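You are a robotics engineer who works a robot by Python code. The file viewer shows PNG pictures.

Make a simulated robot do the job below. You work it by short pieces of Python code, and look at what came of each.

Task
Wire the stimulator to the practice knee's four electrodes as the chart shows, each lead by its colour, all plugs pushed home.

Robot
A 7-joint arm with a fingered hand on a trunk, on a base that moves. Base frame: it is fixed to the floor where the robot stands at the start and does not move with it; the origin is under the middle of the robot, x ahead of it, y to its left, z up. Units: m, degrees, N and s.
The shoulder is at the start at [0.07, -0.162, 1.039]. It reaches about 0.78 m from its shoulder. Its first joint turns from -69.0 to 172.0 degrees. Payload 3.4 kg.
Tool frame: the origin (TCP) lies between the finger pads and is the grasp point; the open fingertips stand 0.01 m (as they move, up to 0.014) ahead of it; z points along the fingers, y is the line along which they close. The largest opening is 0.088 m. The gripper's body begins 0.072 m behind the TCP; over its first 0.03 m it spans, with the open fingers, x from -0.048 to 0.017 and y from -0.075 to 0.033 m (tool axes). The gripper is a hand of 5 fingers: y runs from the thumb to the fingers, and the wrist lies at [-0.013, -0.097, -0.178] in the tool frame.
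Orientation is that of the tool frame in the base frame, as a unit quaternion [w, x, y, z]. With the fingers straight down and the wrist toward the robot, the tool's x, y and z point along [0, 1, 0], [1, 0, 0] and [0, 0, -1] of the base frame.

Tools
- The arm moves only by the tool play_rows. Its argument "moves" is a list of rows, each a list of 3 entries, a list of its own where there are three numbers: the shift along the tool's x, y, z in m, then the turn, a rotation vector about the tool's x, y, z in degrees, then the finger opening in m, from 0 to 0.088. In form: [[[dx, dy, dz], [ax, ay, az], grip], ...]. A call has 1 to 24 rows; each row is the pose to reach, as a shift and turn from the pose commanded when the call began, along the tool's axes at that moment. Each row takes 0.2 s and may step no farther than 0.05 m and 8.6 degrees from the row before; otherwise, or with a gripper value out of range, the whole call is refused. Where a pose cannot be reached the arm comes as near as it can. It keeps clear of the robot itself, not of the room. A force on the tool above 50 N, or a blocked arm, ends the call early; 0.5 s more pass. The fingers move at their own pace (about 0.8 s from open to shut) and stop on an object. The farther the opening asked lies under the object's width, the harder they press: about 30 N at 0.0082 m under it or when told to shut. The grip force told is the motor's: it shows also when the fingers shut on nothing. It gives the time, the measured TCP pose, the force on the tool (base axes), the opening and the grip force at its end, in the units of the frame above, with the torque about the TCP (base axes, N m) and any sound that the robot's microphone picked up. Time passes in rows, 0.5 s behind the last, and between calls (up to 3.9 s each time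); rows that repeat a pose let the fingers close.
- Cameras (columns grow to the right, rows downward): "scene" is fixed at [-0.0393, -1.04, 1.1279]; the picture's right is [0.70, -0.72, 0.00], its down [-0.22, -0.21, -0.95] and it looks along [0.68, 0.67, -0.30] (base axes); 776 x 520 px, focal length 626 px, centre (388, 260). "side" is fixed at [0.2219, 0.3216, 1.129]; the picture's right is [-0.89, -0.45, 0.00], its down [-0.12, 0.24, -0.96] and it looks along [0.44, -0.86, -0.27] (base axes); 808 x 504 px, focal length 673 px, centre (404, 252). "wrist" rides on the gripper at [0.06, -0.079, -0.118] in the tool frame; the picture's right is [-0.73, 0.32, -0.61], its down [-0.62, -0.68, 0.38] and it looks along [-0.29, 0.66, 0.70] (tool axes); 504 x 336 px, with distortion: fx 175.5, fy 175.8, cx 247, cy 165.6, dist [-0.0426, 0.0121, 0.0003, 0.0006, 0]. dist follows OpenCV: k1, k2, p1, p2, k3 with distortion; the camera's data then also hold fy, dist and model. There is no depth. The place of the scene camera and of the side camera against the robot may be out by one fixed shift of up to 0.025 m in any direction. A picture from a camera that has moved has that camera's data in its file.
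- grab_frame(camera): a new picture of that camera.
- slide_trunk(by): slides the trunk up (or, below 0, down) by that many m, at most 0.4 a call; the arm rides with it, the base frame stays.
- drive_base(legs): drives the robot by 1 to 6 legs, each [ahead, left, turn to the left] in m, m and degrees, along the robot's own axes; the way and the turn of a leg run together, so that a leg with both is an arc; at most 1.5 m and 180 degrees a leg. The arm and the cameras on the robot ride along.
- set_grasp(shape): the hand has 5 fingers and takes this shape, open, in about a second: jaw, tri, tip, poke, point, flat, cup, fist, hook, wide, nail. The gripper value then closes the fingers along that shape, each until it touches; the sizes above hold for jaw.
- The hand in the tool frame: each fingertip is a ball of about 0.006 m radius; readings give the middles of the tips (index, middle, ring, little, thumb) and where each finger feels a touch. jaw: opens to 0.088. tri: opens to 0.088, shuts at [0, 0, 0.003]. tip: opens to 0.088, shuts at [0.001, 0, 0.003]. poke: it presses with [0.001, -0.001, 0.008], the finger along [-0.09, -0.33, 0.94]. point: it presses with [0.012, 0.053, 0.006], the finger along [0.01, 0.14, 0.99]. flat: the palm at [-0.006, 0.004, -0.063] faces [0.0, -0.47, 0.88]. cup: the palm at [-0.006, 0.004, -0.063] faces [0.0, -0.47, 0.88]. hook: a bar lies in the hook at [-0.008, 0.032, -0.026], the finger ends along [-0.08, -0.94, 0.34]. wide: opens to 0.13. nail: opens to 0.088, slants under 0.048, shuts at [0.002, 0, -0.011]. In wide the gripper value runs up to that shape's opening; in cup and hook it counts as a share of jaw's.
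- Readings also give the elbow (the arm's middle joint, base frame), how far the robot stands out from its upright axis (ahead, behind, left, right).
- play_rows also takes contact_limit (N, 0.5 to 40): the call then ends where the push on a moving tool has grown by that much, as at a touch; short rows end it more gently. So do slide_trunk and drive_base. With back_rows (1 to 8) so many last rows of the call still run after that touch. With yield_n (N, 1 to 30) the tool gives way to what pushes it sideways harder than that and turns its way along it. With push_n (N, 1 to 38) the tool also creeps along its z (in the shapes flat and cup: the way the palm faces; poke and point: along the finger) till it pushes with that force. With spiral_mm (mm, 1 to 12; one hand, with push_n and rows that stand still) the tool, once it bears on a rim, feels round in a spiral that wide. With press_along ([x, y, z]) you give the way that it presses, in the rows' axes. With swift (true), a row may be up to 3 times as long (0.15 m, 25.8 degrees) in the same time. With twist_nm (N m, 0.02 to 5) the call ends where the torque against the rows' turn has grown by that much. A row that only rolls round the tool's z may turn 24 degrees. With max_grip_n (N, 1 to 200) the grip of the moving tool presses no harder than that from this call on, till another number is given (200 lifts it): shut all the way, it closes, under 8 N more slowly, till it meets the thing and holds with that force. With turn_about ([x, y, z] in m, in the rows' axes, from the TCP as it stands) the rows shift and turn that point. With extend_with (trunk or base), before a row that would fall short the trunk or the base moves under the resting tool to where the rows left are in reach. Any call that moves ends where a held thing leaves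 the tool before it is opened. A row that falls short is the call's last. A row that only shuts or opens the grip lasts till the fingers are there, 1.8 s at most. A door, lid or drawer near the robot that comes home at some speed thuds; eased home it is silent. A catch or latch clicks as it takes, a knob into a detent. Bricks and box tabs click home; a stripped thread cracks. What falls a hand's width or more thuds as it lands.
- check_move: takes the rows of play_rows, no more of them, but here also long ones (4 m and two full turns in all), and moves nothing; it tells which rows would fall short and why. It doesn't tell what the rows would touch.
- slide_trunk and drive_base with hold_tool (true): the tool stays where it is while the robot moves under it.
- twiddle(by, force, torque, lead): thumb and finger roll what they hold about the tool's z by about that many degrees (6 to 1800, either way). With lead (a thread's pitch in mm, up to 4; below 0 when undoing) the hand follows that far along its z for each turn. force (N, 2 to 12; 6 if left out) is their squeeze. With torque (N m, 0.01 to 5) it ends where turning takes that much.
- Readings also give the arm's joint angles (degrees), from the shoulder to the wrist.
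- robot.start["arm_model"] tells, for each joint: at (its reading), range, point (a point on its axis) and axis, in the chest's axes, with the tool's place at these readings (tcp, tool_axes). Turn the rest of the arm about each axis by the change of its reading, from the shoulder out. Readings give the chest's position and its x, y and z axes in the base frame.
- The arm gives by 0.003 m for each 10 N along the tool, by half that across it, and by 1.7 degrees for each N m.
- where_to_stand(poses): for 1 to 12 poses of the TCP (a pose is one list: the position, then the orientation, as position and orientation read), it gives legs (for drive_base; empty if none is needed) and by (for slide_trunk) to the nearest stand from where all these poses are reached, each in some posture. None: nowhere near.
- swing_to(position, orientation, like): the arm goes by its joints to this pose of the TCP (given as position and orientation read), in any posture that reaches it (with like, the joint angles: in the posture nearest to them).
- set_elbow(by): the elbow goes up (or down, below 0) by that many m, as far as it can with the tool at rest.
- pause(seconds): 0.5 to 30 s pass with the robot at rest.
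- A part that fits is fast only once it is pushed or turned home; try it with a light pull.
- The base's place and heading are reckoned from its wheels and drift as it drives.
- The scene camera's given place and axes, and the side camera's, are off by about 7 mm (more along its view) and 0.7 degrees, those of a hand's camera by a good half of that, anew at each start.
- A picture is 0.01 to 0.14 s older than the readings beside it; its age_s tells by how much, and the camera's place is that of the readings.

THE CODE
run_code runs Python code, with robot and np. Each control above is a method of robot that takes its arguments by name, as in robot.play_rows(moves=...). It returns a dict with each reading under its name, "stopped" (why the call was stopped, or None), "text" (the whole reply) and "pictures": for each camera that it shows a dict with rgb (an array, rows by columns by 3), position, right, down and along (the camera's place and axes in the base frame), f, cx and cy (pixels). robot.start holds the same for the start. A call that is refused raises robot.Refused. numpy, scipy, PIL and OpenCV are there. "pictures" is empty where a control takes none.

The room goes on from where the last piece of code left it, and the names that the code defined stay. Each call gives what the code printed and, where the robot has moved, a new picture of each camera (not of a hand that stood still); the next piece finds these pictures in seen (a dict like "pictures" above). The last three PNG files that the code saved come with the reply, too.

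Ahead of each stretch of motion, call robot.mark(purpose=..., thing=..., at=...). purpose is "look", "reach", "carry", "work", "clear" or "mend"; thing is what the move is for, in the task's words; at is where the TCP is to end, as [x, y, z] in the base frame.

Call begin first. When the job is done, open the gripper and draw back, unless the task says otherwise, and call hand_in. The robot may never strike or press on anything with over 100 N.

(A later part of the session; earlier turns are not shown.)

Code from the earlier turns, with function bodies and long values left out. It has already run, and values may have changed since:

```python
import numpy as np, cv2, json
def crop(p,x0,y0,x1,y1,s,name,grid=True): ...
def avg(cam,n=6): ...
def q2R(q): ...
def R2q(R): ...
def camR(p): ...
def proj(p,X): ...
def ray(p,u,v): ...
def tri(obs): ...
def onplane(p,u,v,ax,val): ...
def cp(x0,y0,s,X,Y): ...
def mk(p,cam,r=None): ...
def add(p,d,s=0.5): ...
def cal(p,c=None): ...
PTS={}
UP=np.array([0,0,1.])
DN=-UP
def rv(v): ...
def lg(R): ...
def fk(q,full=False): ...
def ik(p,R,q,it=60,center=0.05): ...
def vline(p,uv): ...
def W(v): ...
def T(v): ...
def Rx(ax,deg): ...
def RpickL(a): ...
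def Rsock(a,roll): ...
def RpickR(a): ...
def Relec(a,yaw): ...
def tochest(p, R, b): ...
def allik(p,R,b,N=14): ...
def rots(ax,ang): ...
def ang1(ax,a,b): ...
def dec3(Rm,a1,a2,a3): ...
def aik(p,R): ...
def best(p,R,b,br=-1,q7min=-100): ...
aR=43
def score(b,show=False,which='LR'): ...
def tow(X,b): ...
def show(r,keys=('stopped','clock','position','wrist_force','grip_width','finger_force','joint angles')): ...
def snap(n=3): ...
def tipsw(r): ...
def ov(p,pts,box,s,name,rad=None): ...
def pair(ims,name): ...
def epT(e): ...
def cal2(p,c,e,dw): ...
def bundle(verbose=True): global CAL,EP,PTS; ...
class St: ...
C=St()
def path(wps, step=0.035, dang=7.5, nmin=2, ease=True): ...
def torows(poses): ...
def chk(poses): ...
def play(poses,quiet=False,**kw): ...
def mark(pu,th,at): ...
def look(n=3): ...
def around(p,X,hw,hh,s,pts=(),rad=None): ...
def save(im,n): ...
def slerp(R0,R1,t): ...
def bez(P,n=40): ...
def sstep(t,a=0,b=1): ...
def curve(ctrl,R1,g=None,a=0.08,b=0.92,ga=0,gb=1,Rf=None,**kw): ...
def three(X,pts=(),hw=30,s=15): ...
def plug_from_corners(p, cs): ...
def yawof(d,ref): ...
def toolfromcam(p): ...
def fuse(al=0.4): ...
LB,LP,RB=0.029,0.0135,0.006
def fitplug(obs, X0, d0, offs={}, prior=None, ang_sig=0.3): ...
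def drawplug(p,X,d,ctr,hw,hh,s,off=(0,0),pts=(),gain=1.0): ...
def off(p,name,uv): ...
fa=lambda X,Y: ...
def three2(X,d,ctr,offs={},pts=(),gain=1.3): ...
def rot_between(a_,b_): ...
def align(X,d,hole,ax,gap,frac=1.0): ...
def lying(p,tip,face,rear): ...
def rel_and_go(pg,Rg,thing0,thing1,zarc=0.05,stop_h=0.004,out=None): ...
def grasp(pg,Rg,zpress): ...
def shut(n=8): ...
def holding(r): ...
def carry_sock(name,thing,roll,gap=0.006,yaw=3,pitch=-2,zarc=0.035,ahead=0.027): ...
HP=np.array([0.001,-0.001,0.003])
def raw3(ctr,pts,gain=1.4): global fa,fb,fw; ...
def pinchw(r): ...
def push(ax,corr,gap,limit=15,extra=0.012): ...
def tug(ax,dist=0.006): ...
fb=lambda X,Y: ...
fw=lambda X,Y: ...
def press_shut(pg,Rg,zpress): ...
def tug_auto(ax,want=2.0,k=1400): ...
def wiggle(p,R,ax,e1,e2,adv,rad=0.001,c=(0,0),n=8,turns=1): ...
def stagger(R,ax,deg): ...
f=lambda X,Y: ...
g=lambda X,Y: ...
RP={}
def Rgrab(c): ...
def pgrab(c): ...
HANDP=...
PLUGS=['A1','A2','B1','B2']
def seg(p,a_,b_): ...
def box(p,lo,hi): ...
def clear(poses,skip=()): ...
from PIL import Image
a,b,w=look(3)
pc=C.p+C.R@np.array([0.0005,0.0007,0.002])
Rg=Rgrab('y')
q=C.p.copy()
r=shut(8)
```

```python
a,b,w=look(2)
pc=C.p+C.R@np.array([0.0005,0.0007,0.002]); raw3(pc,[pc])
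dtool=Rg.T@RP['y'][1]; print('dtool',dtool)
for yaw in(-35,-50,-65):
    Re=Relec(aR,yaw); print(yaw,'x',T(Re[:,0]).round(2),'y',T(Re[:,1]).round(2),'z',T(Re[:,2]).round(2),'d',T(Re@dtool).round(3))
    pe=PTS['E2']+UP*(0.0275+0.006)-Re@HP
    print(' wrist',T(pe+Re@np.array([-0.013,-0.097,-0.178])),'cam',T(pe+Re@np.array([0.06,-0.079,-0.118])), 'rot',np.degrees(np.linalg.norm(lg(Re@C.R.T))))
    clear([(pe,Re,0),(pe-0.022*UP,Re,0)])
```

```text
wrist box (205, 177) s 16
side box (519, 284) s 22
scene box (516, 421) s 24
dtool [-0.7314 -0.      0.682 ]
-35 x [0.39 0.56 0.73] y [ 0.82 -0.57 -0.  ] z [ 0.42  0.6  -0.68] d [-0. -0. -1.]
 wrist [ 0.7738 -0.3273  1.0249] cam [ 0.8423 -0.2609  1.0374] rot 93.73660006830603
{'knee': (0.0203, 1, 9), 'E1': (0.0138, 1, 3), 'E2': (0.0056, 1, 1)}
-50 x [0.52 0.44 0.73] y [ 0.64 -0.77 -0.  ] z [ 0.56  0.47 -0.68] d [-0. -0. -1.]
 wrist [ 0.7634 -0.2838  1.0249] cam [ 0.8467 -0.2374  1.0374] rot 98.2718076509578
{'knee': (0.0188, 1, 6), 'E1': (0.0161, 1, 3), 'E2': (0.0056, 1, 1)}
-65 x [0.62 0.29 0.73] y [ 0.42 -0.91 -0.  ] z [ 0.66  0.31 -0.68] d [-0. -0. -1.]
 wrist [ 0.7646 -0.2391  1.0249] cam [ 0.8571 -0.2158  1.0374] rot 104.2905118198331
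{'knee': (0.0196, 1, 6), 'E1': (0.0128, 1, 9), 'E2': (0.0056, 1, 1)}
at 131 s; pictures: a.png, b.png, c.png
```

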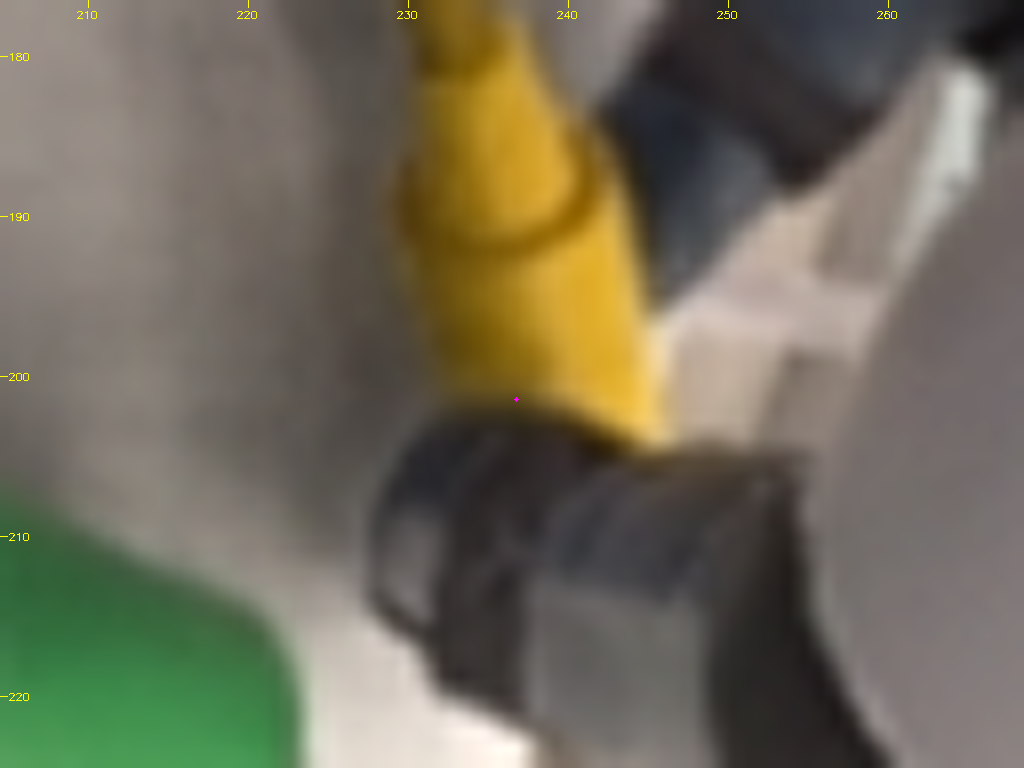

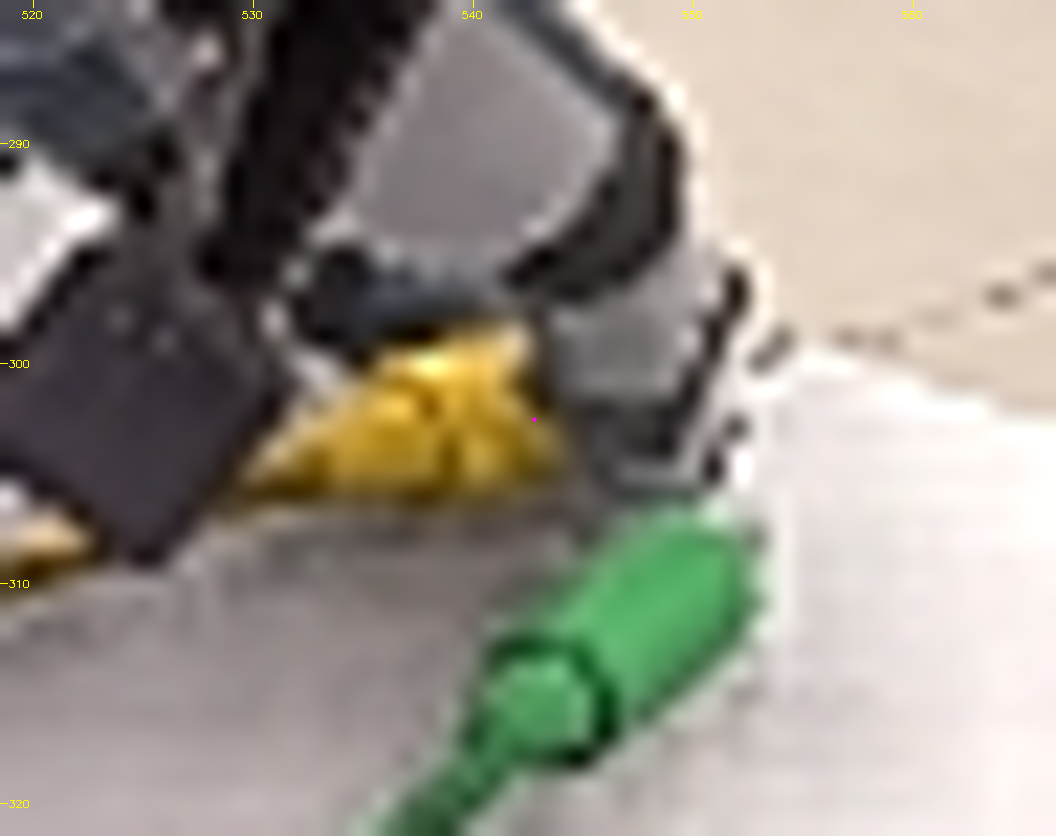

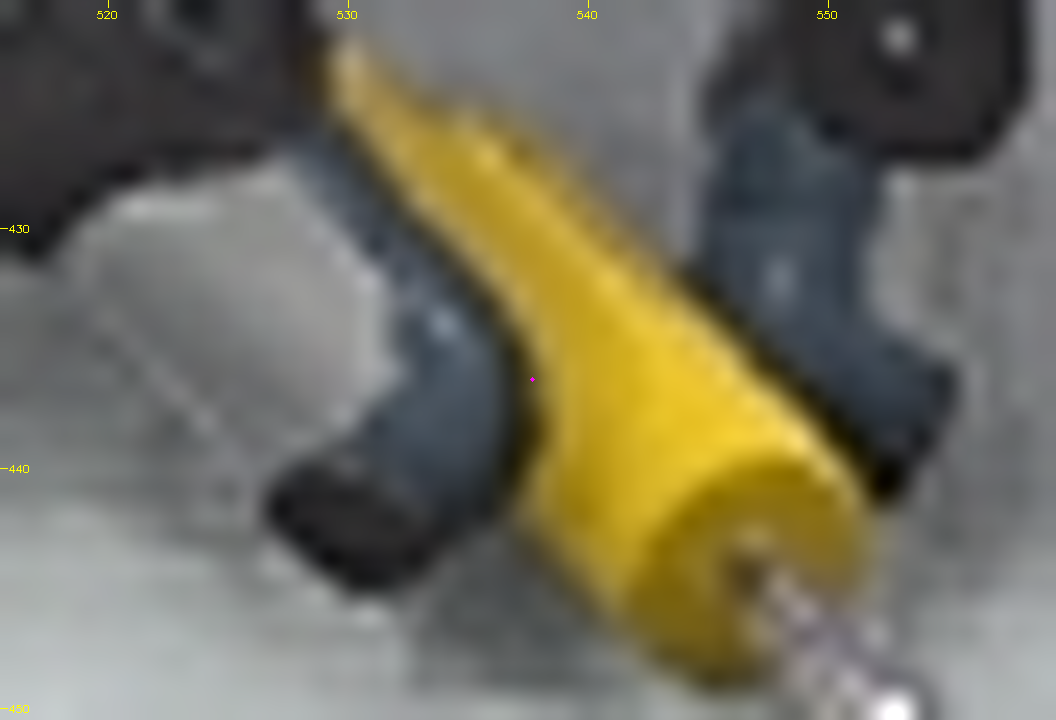

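```python
def carry_path(name,yaw,gap=0.007,ahead=0.0275,tilt=0):
    Re=Relec(aR+tilt,yaw); ph=PTS[name]+UP*(ahead+gap)-Re@HP
    p0=C.p.copy(); x0=T(p0); xh=T(ph)
    c1=p0+0.13*UP; c2=W([0.5*(x0[0]+xh[0])-0.02,0.35*x0[1]+0.65*xh[1],xh[2]+0.06]); c3=ph+0.05*UP
    return curve([c1,c2,c3,ph],Re,a=0.05,b=0.85),ph,Re
def plugclear(poses):
    worst=9
    for p,R,g in poses:
        x=T(p+R@(HP+0.0275*dtool))
        d=seg(x,np.array([0.909,-0.2,0.807]),np.array([0.909,-0.5,0.807]))-0.053
        for k in('E1','E2','E3','E4'):
            e=T(PTS[k]); d=min(d,np.hypot(max(0,np.linalg.norm(x[:2]-e[:2])-0.0135),max(0,x[2]-e[2])))
        print(round(d,3),end=' ')
    print()
def lift():
    p0=C.p.copy(); R0=C.R.copy()
    r=play([(p0+h*UP,R0,0.0) for h in(0.005,0.012,0.02)],max_grip_n=10); print(r['fingertips'][0],r['fingertips'][4],r.get('touch')); return r
Cp=C.p.copy(); C.p=Cp+0.02*UP
s2,ph,Re=carry_path('E2',-50); C.p=Cp
clear(s2); plugclear(s2); t=chk(s2)
if t.startswith('every row'):
    mark('carry','yellow lead, electrode plug',ph)
    r=lift()
    tt=r['touch']
    if holding(r) and abs(tt[0][2]-tt[4][2])<0.003 and abs(tt[0][0]-tt[4][0])<0.003:
        fuse(0.7); s2,ph,Re=carry_path('E2',-50)
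        r=play(s2,max_grip_n=24); print(r['fingertips'][0],r['fingertips'][4],r.get('touch')); fuse(0.5)
```

```text
{'E2': (0.0274, 16, 1)}
0.098 0.093 0.09 0.088 0.086 0.077 0.066 0.062 0.067 0.071 0.067 0.06 0.049 0.042 0.032 0.017 0.007 
17 every row is in reach
fingertips at the last pose, as now bent (base frame): [[0.754, -0.63, 0.913], [0.708, -0.628, 0.942], [0.695, -0.628, 0.935], [0.685, -0.631, 0.932], [0.746, -0.611, 0.914]]
t 132.5 stop None pos [ 0.7657 -0.4958  0.7666] err [ 0.0006 -0.0003 -0.0004] [0.14 0.36 0.26] F [-0.1 -0.6 -0.8] w 0.0115 gf 5.0 q [-23.4, 25.5, 57.2, 77.4, -5.4, -43.8, -7.1]
[0.0008, 0.0111, 0.0031] [0.0009, -0.009, 0.0021] [[0.0011, 0.0072, 0.003], None, None, None, [0.0004, -0.0053, 0.0018]]
t 137.1 stop None pos [ 0.931  -0.2708  0.9156] err [-0.0012 -0.0021  0.0015] [ 0.11 -0.14  0.17] F [ 0.2 -0.9 -0.2] w 0.0096 gf 11.6 q [-5.4, 31.0, 53.3, 92.8, 23.4, -56.1, 62.1]
[0.0008, 0.0111, 0.0031] [0.003, -0.0082, 0.002] [[0.0012, 0.0081, 0.0024], None, None, None, [0.002, -0.0036, 0.0011]]
at 137 s; pictures: scene, wrist, side
```

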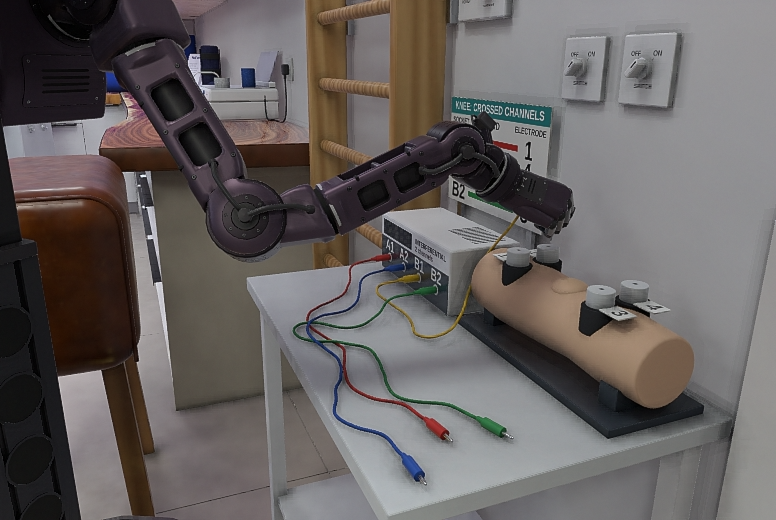

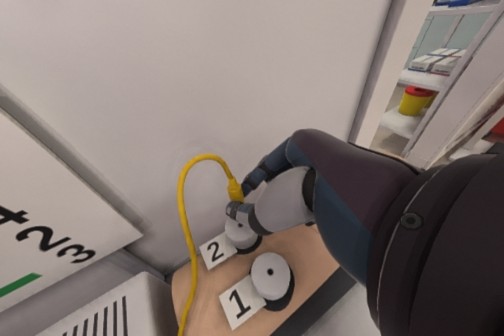

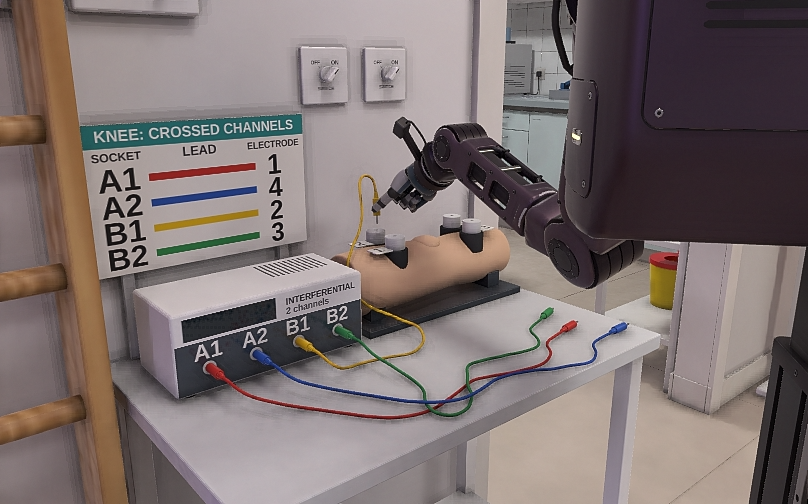

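```python
a,b,w=look(4)
ctr=PTS['E2']+0.018*UP
def raw3v(ctr,pts,gain=1.3):
    global fw,fb,fa
    out=[]
    for p,hw,hh,s,nm in((w,30,30,17,'a.png'),(b,20,24,22,'b.png'),(a,20,22,24,'c.png')):
        u,v=proj(cal(p),ctr)[0]; H,Wd=p['rgb'].shape[:2]; x0=int(np.clip(round(u)-hw,0,Wd-2*hw)); y0=int(np.clip(round(v)-hh,0,H-2*hh))
        save(drawplug(p,None,None,ctr,hw,hh,s,pts=pts,gain=gain),nm); out.append(lambda X,Y,x0=x0,y0=y0,s=s:cp(x0,y0,s,X,Y))
    fw,fb,fa=out
raw3v(ctr,[PTS['E2'],PTS['E1'],pinchw(C.r)])
```

```text
wrist box (209, 184) s 17
side box (355, 195) s 22
scene box (529, 212) s 24
at 137 s; pictures: a.png, b.png, c.png
```

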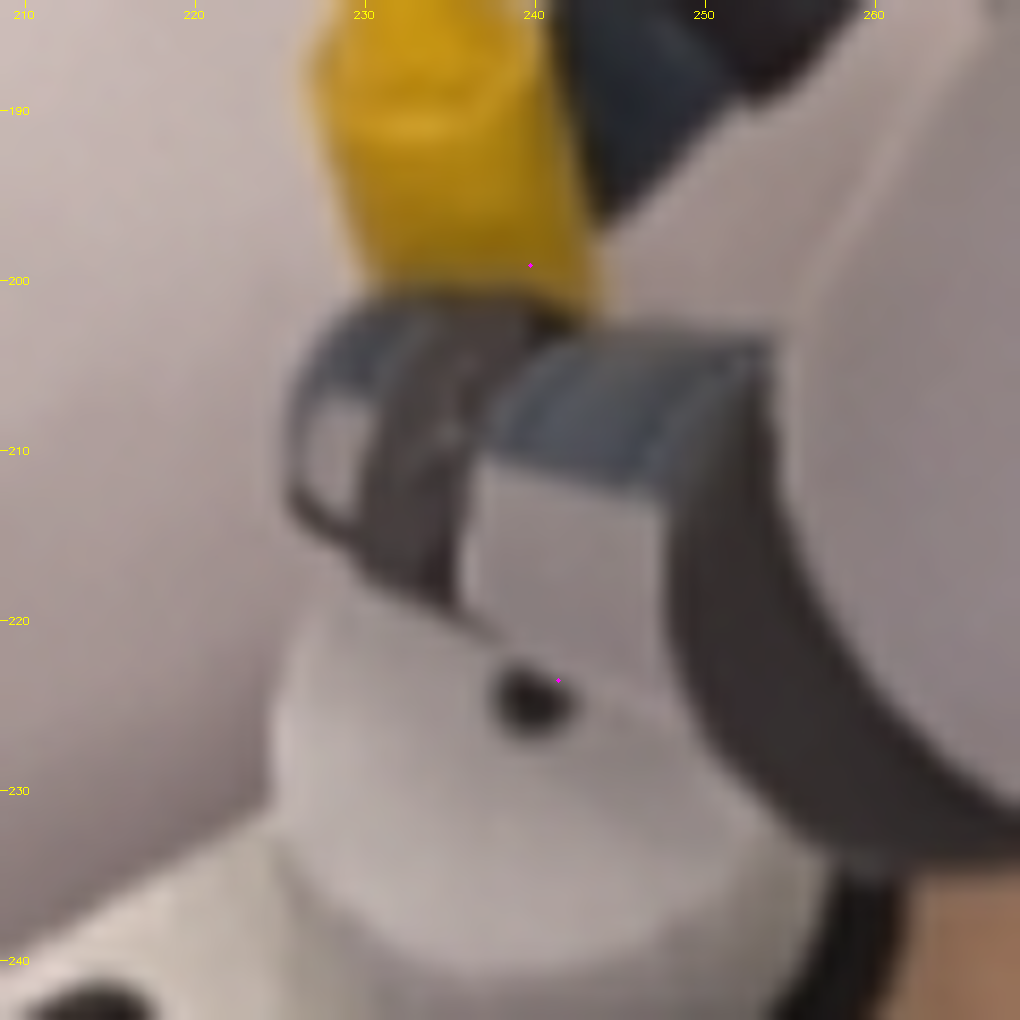

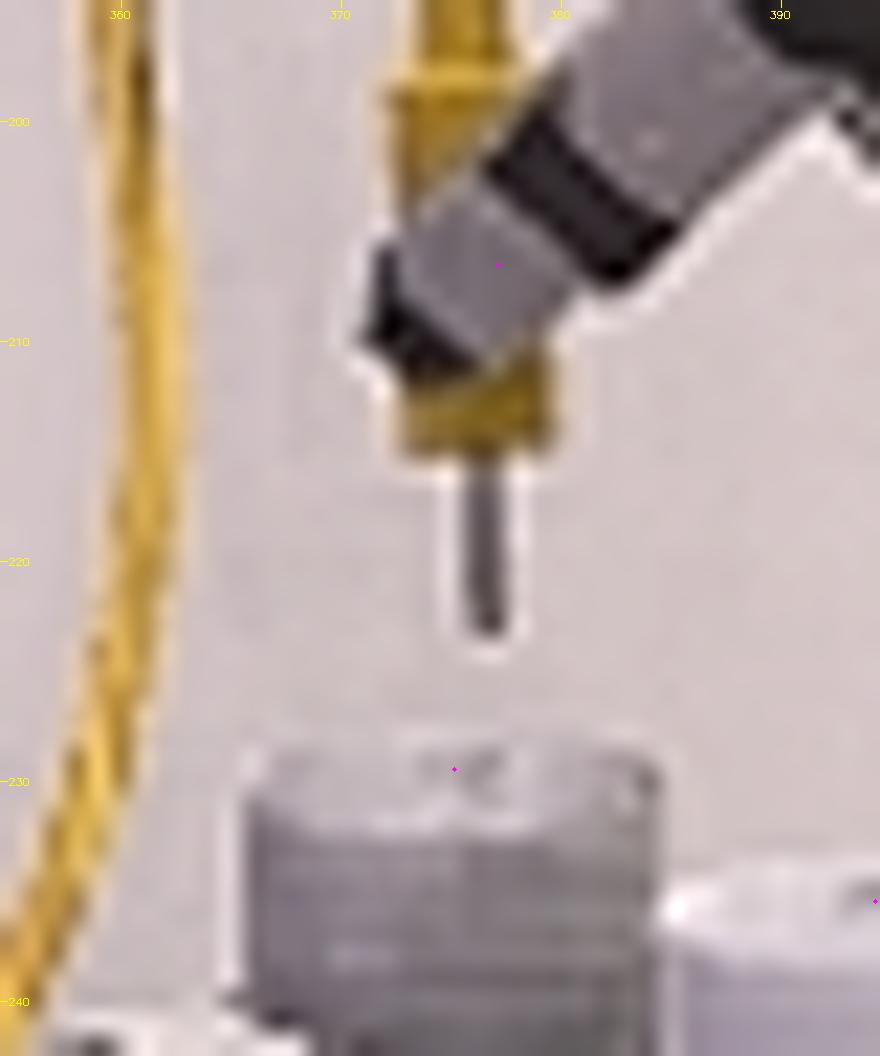

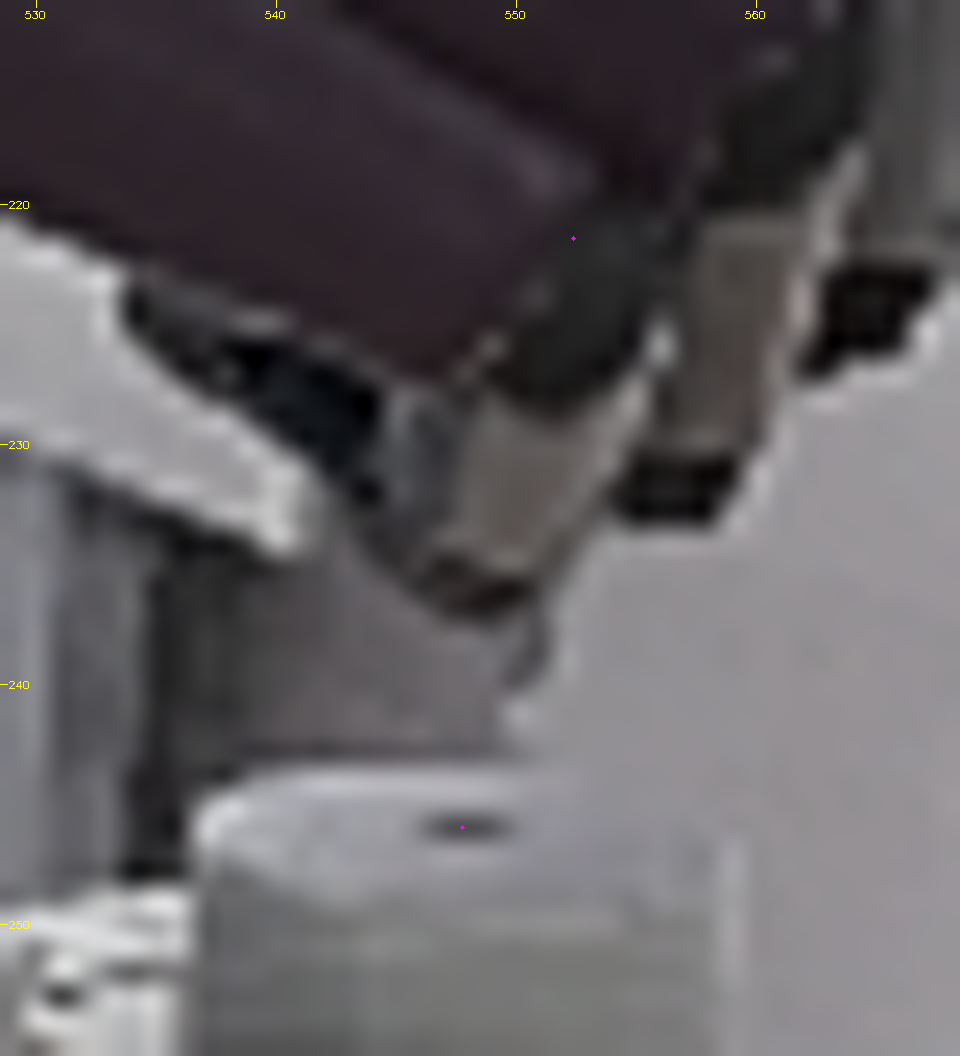

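```python
offs={'wrist':off(w,'E2',fw(532,701)),'side':off(b,'E2',fb(455,770)),'scene':off(a,'E2',fa(467,828))}; print(offs)
obs=[(b,LP,fb(489,636),0.3),(b,0,fb(478,455),0.3),(b,'line',fb(463,30),0.3),(b,'edge',fb(394,120),0.4),
     (a,LP,fa(521,690),0.6),(a,'line',fa(526,640),0.5),
     (w,-LB,fw(428,68),0.7),(w,'edge',fw(335,180),0.6),(w,'edge',fw(362,275),0.6),(w,'edge',fw(558,120),0.6),(w,'edge',fw(602,300),0.6)]
X,d=fitplug(obs,PTS['E2']+0.021*UP,DN,offs)
print('tip-hole',T(X+LP*d-PTS['E2']),'d',T(d),'pinch-face',T(pinchw(C.r)-X))
print('tool frame', C.R.T@(X-C.p), C.R.T@d)
def three3(X,d,ctr,offs,pts=(),gain=1.3):
    save(drawplug(w,X,d,ctr-0*UP,32,36,14,offs.get('wrist',(0,0)),pts,gain),'a.png'); save(drawplug(b,X,d,ctr,20,26,20,offs.get('side',(0,0)),pts,gain),'b.png'); save(drawplug(a,X,d,ctr,20,24,20,offs.get('scene',(0,0)),pts,gain),'c.png')
three3(X,d,PTS['E2']+0.025*UP,offs)
```

```text
{'wrist': array([-1.5132,  1.218 ]), 'side': array([0.0266, 0.0637]), 'scene': array([0.2065, 0.0331])}
res [-0.2  0.1  0.5  0.2  0.7 -0.5 -0.  -0.1  0.2 -0.3 -0.3 -0.6 -0.5 -0.5 -0.1] sig [0.0003 0.0004 0.0003 0.0215 0.0142]
tip-hole [ 0.0003 -0.0034  0.0096] d [-0.0807  0.0309 -0.9963] pinch-face [-0.0009 -0.001   0.0143]
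tool frame [-0.0082  0.0025  0.0112] [-0.7581 -0.0756  0.6477]
wrist box (205, 174) s 14
side box (355, 188) s 20
scene box (529, 205) s 20
at 137 s; pictures: a.png, b.png, c.png
```

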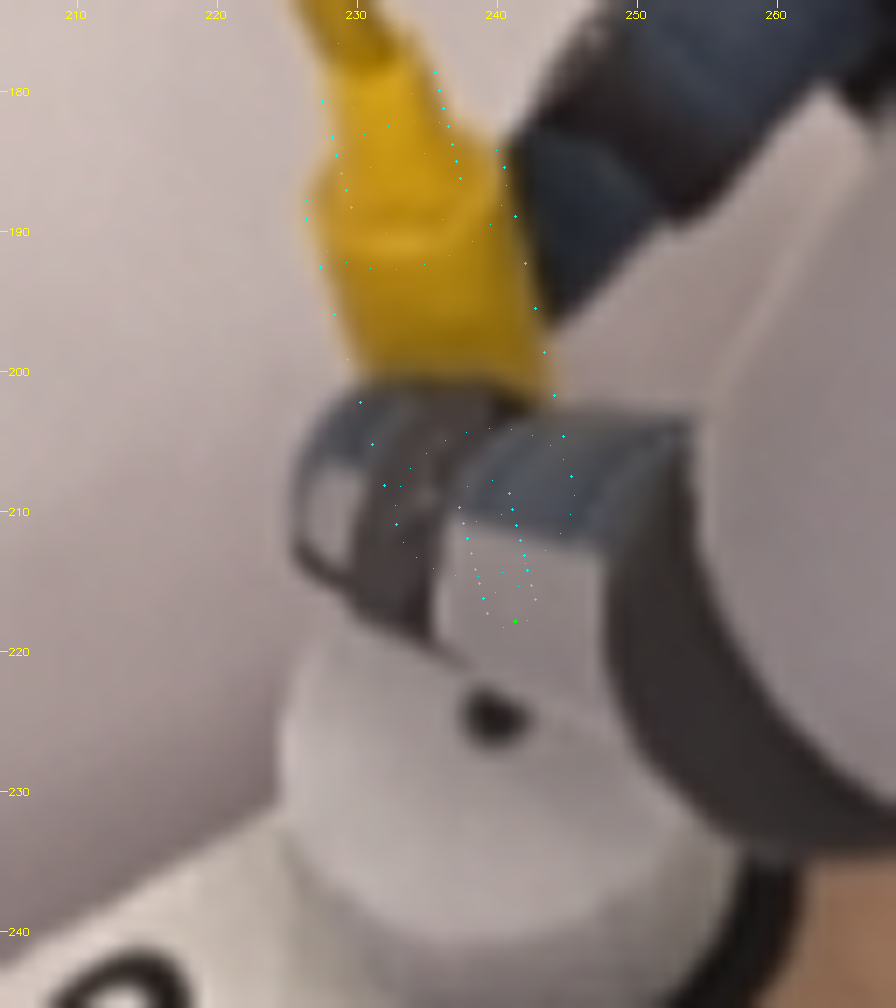

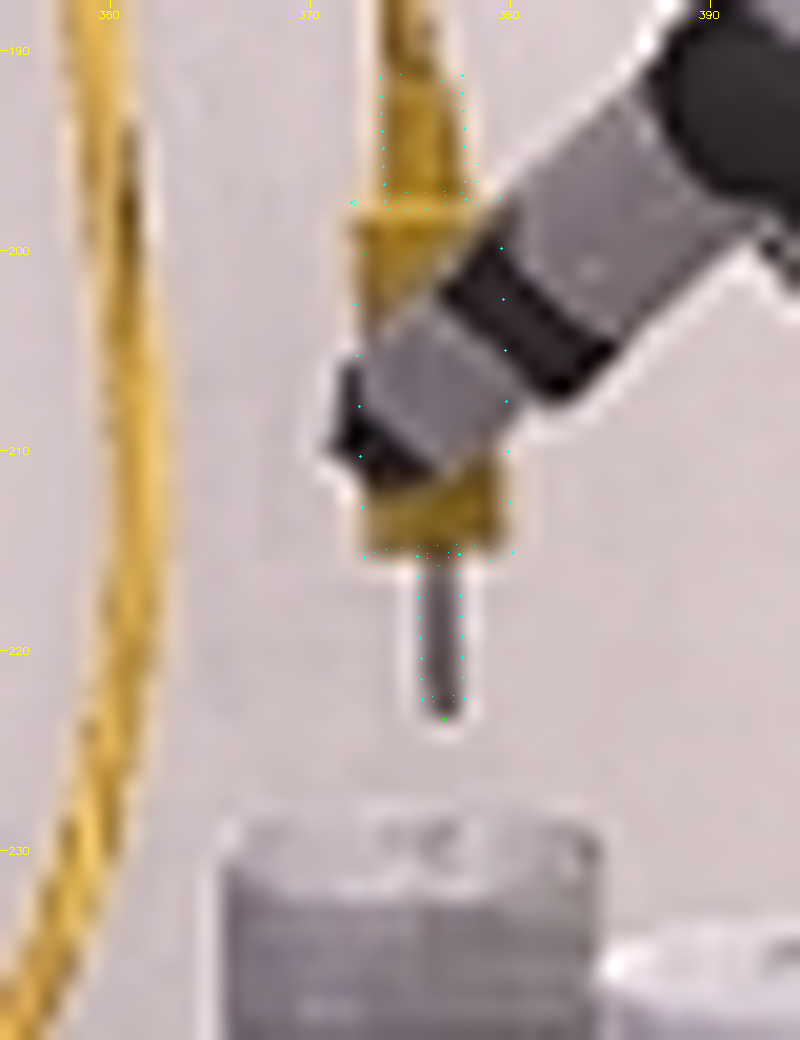

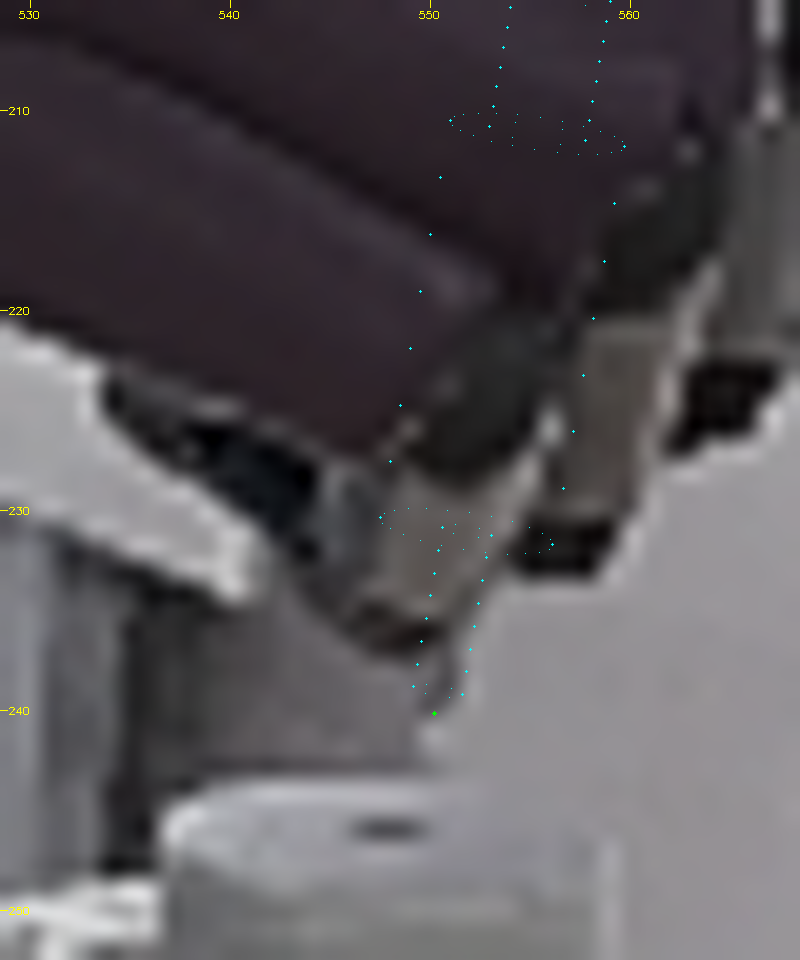

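```python
p1,R1=align(X,d,PTS['E2'],DN,0.002)
Xt,dt=C.R.T@(X-C.p),C.R.T@d
clear([(p1,R1,0),(p1-0.016*UP,R1,0)])
mark('carry','yellow lead, electrode plug',p1)
r=play(path([(p1,R1,0.0)],nmin=3,ease=False)); print(r['fingertips'][0],r['fingertips'][4],r.get('touch'))
a,b,w=look(4)
raw3v(PTS['E2']+0.014*UP,[PTS['E2']])
```

```text
{'knee': (0.0185, 1, 6), 'E1': (0.0132, 1, 3), 'E2': (0.007, 1, 0)}
t 138.2 stop None pos [ 0.9289 -0.2655  0.9073] err [-0.0003 -0.0001  0.0003] [ 0.01 -0.13 -0.15] F [ 0.3 -1.1 -0.9] w 0.0097 gf 10.8 q [-5.9, 27.2, 53.1, 93.7, 20.7, -49.0, 61.0]
[0.0008, 0.0111, 0.0031] [0.0008, -0.0073, 0.002] [[0.0006, 0.0078, 0.0032], None, None, None, [0.001, -0.0036, 0.0023]]
wrist box (211, 179) s 17
side box (355, 197) s 22
scene box (529, 215) s 24
at 138 s; pictures: scene, wrist, side, a.png, b.png, c.png
```

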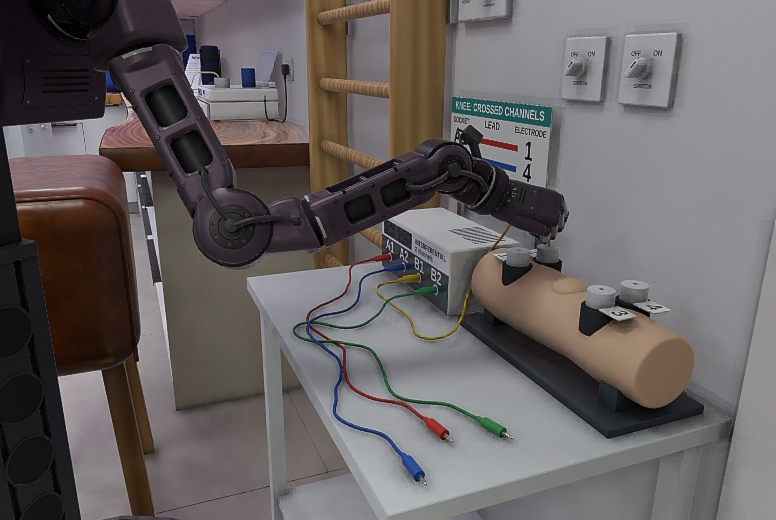

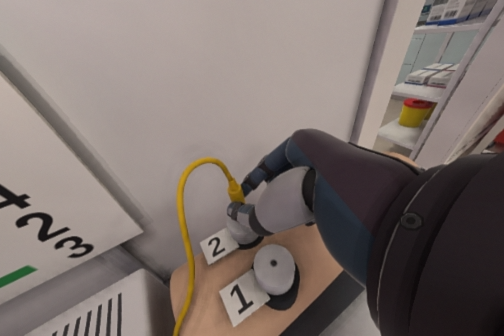

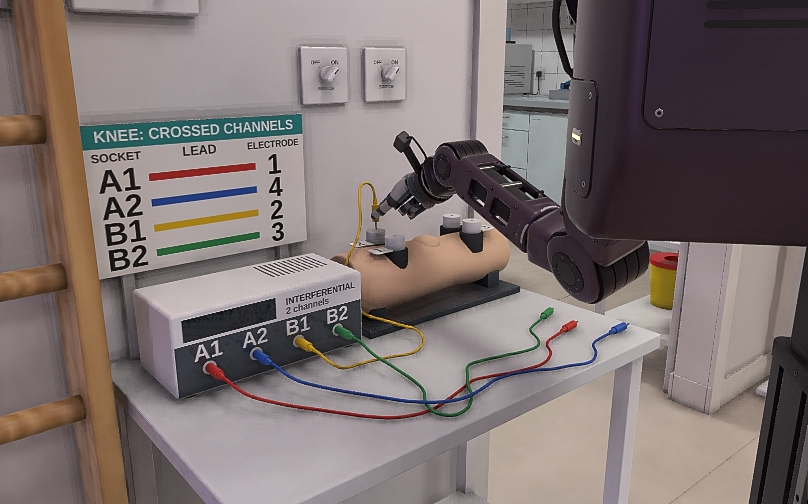

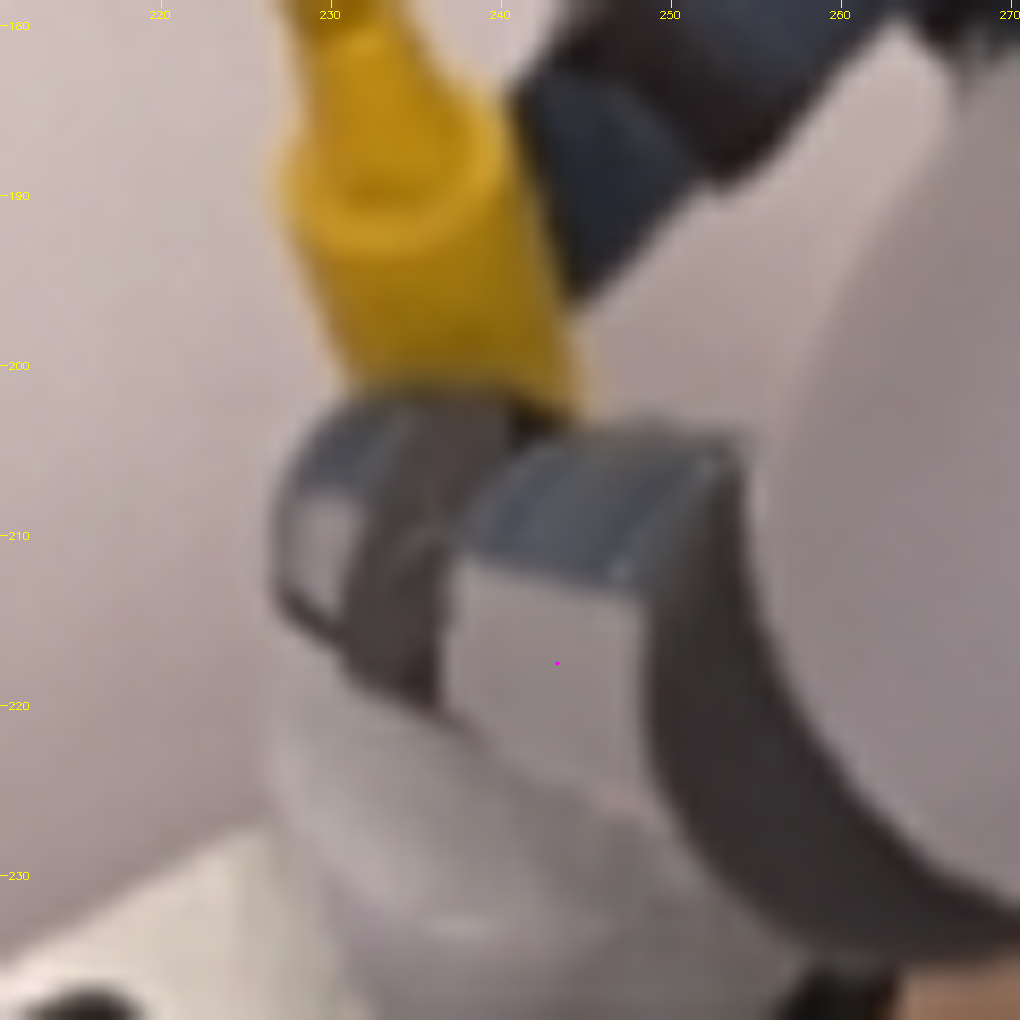

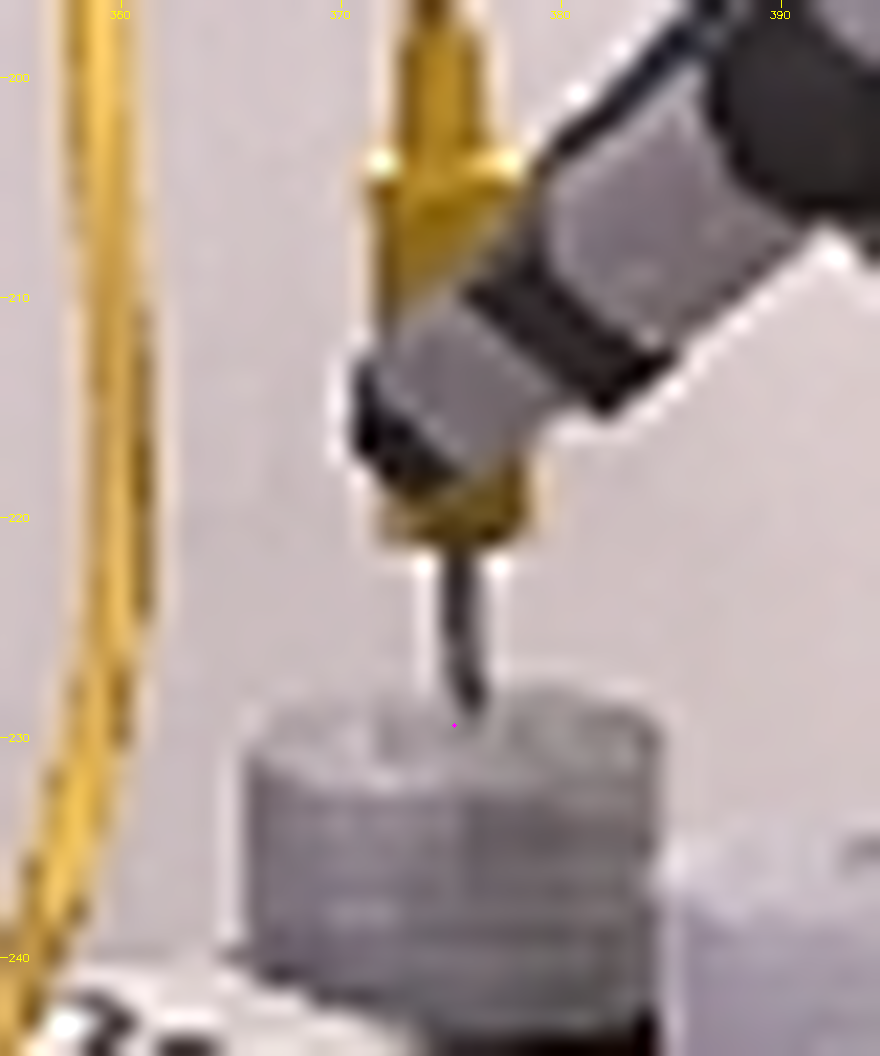

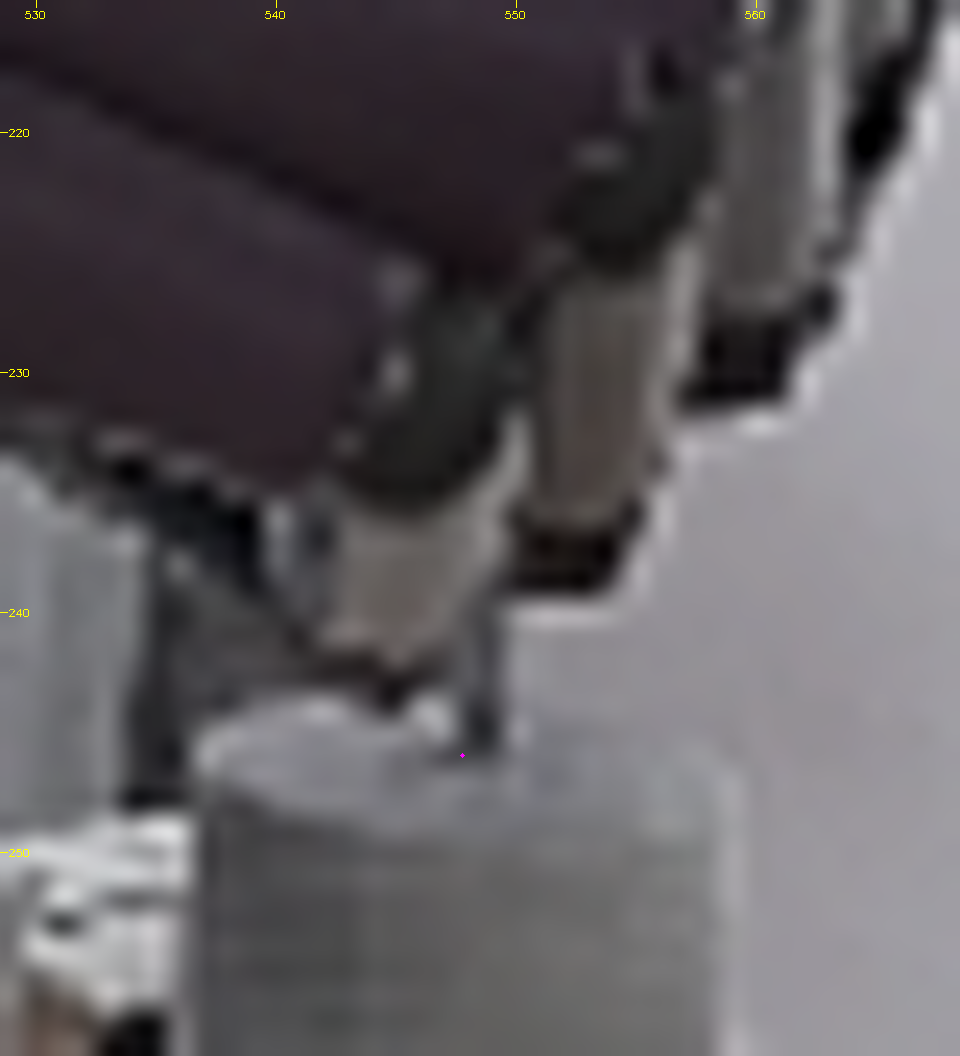

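```python
def darkc(p,X,r=4):
    u,v=proj(cal(p),X)[0]; g=p['rgb'].astype(float).mean(2); u0,v0=int(round(u)),int(round(v))
    sub=cv2.GaussianBlur(g,(0,0),1.0)[v0-r-1:v0+r+2,u0-r-1:u0+r+2]; j,i=np.unravel_index(sub.argmin(),sub.shape); u0+=i-r-1; v0+=j-r-1
    s=g[v0-r:v0+r+1,u0-r:u0+r+1]; wt=np.clip((np.median(s)+s.min())/2+0.25*(np.median(s)-s.min())-s,0,None); yy,xx=np.mgrid[-r:r+1,-r:r+1]
    return np.array([u0+(wt*xx).sum()/wt.sum(),v0+(wt*yy).sum()/wt.sum()])
o1=off(w,'E1',darkc(w,PTS['E1'])); print(o1)
offs['wrist']=o1
obs=[(b,LP,fb(468,714),0.3),(b,0,fb(457,546),0.3),(b,'line',fb(436,50),0.3),(b,-LB,fb(443,167),0.4),
     (a,LP,fa(478,754),0.5),(a,'line',fa(480,640),0.5),
     (w,-LB,fw(390,172),0.7),(w,'edge',fw(290,240),0.6),(w,'edge',fw(342,375),0.6),(w,'edge',fw(520,160),0.6),(w,'edge',fw(576,390),0.6)]
X,d=fitplug(obs,PTS['E2']+0.015*UP,DN,offs)
print('tip-hole',T(X+LP*d-PTS['E2']),'d',T(d),'pinch-face',T(pinchw(C.r)-X))
three3(X,d,PTS['E2']+0.02*UP,offs)
```

```text
[-0.7293  0.8862]
res [-0.3  0.6  0.1 -0.4  0.2 -0.5 -0.6 -0.1 -0.1  0.2  0.5  0.3 -0.2 -0.4 -0.1 -1. ] sig [0.0003 0.0004 0.0003 0.0196 0.0128]
tip-hole [-0.0001 -0.001   0.0004] d [ 0.0103 -0.0526 -0.9986] pinch-face [-0.0014  0.0008  0.0141]
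wrist box (208, 169) s 14
side box (355, 191) s 20
scene box (529, 208) s 20
at 138 s; pictures: a.png, b.png, c.png
```

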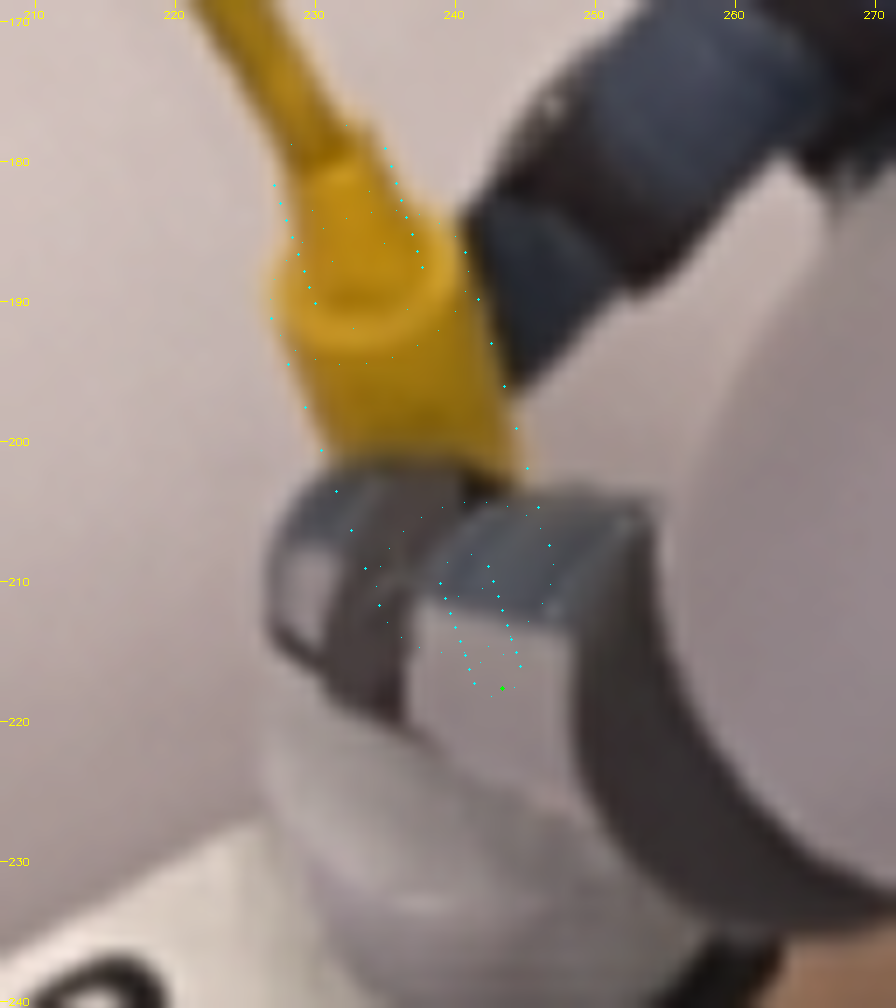

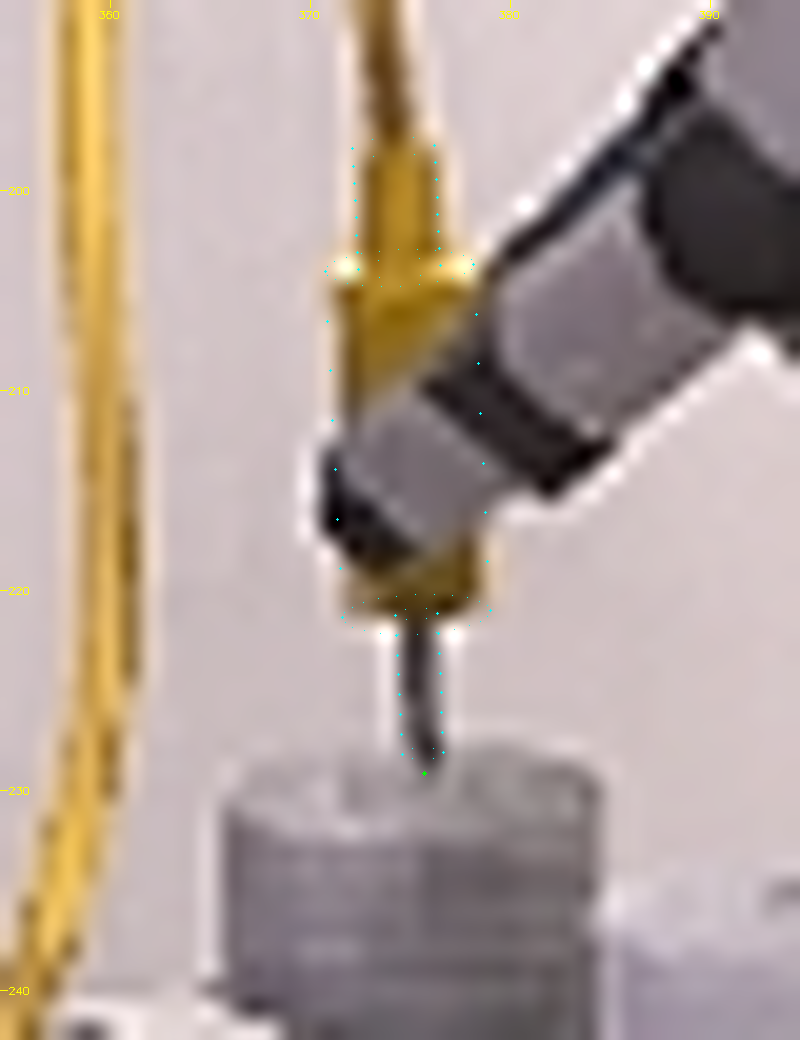

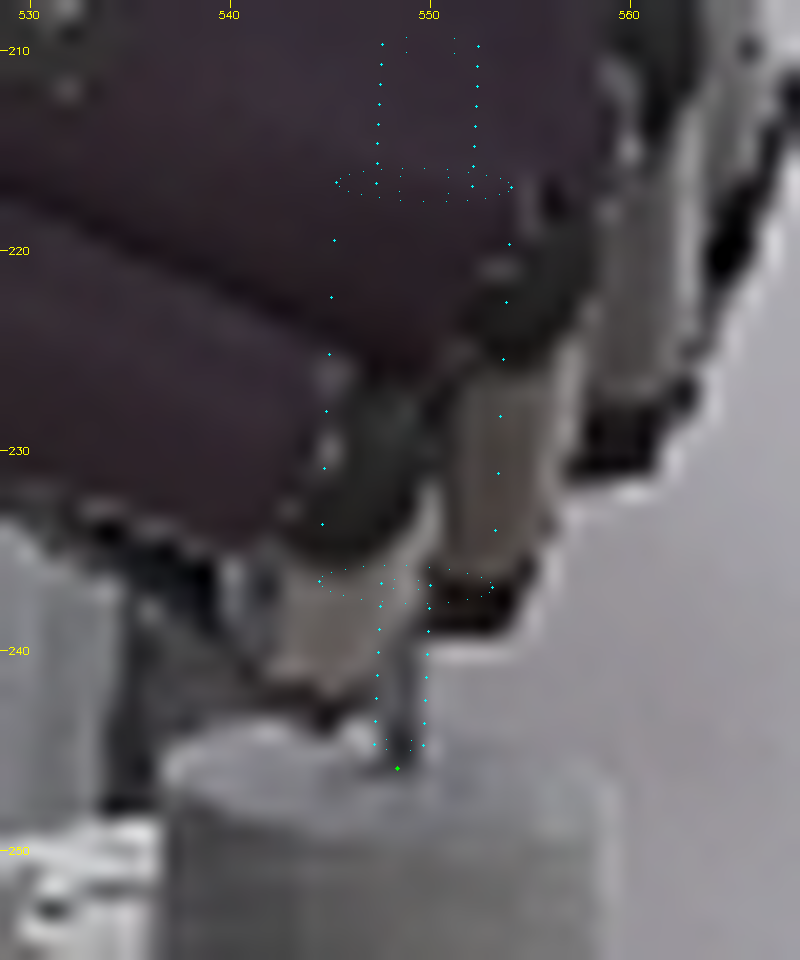

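```python
def push2(p0,R0,gap,limit=15,extra=0.010,ax=DN):
    ss=[0.0]+list(np.arange(gap+0.001,gap+LP+extra,0.0022))
    r=play([(p0+s*ax,R0,0.0) for s in ss],contact_limit=limit)
    print('heard',r.get('heard'),'travel',(np.array(r['position'])-p0)@ax,'expected',gap+LP,r['fingertips'][0],r['fingertips'][4],r.get('touch')); return r
p1,R1=align(X,d,PTS['E2'],DN,0.0004,frac=0.5); print(T(p1-C.p))
mark('work','yellow lead, electrode plug',p1+0.014*DN)
r=push2(p1,R1,0.0004)
a,b,w=look(4)
raw3v(PTS['E2']+0.014*UP,[PTS['E2']])
```

```text
[0.0002 0.0002 0.    ]
t 141.2 stop None pos [ 0.9294 -0.2661  0.8902] err [ 0.     -0.0008  0.0066] [ 0.06 -0.79 -0.1 ] F [ 0.8 -1.8  9.8] w 0.0091 gf 23.9 q [-5.8, 26.4, 52.9, 90.1, 22.4, -44.9, 59.8]
heard snap travel 0.016763616315392915 expected 0.0139 [0.0004, 0.0108, 0.0031] [0.0034, -0.0074, 0.0015] [[0.001, 0.0083, 0.003], None, None, None, [0.0026, -0.0038, 0.0011]]
wrist box (210, 165) s 17
side box (355, 197) s 22
scene box (529, 215) s 24
at 141 s; pictures: scene, wrist, side, a.png, b.png, c.png
```

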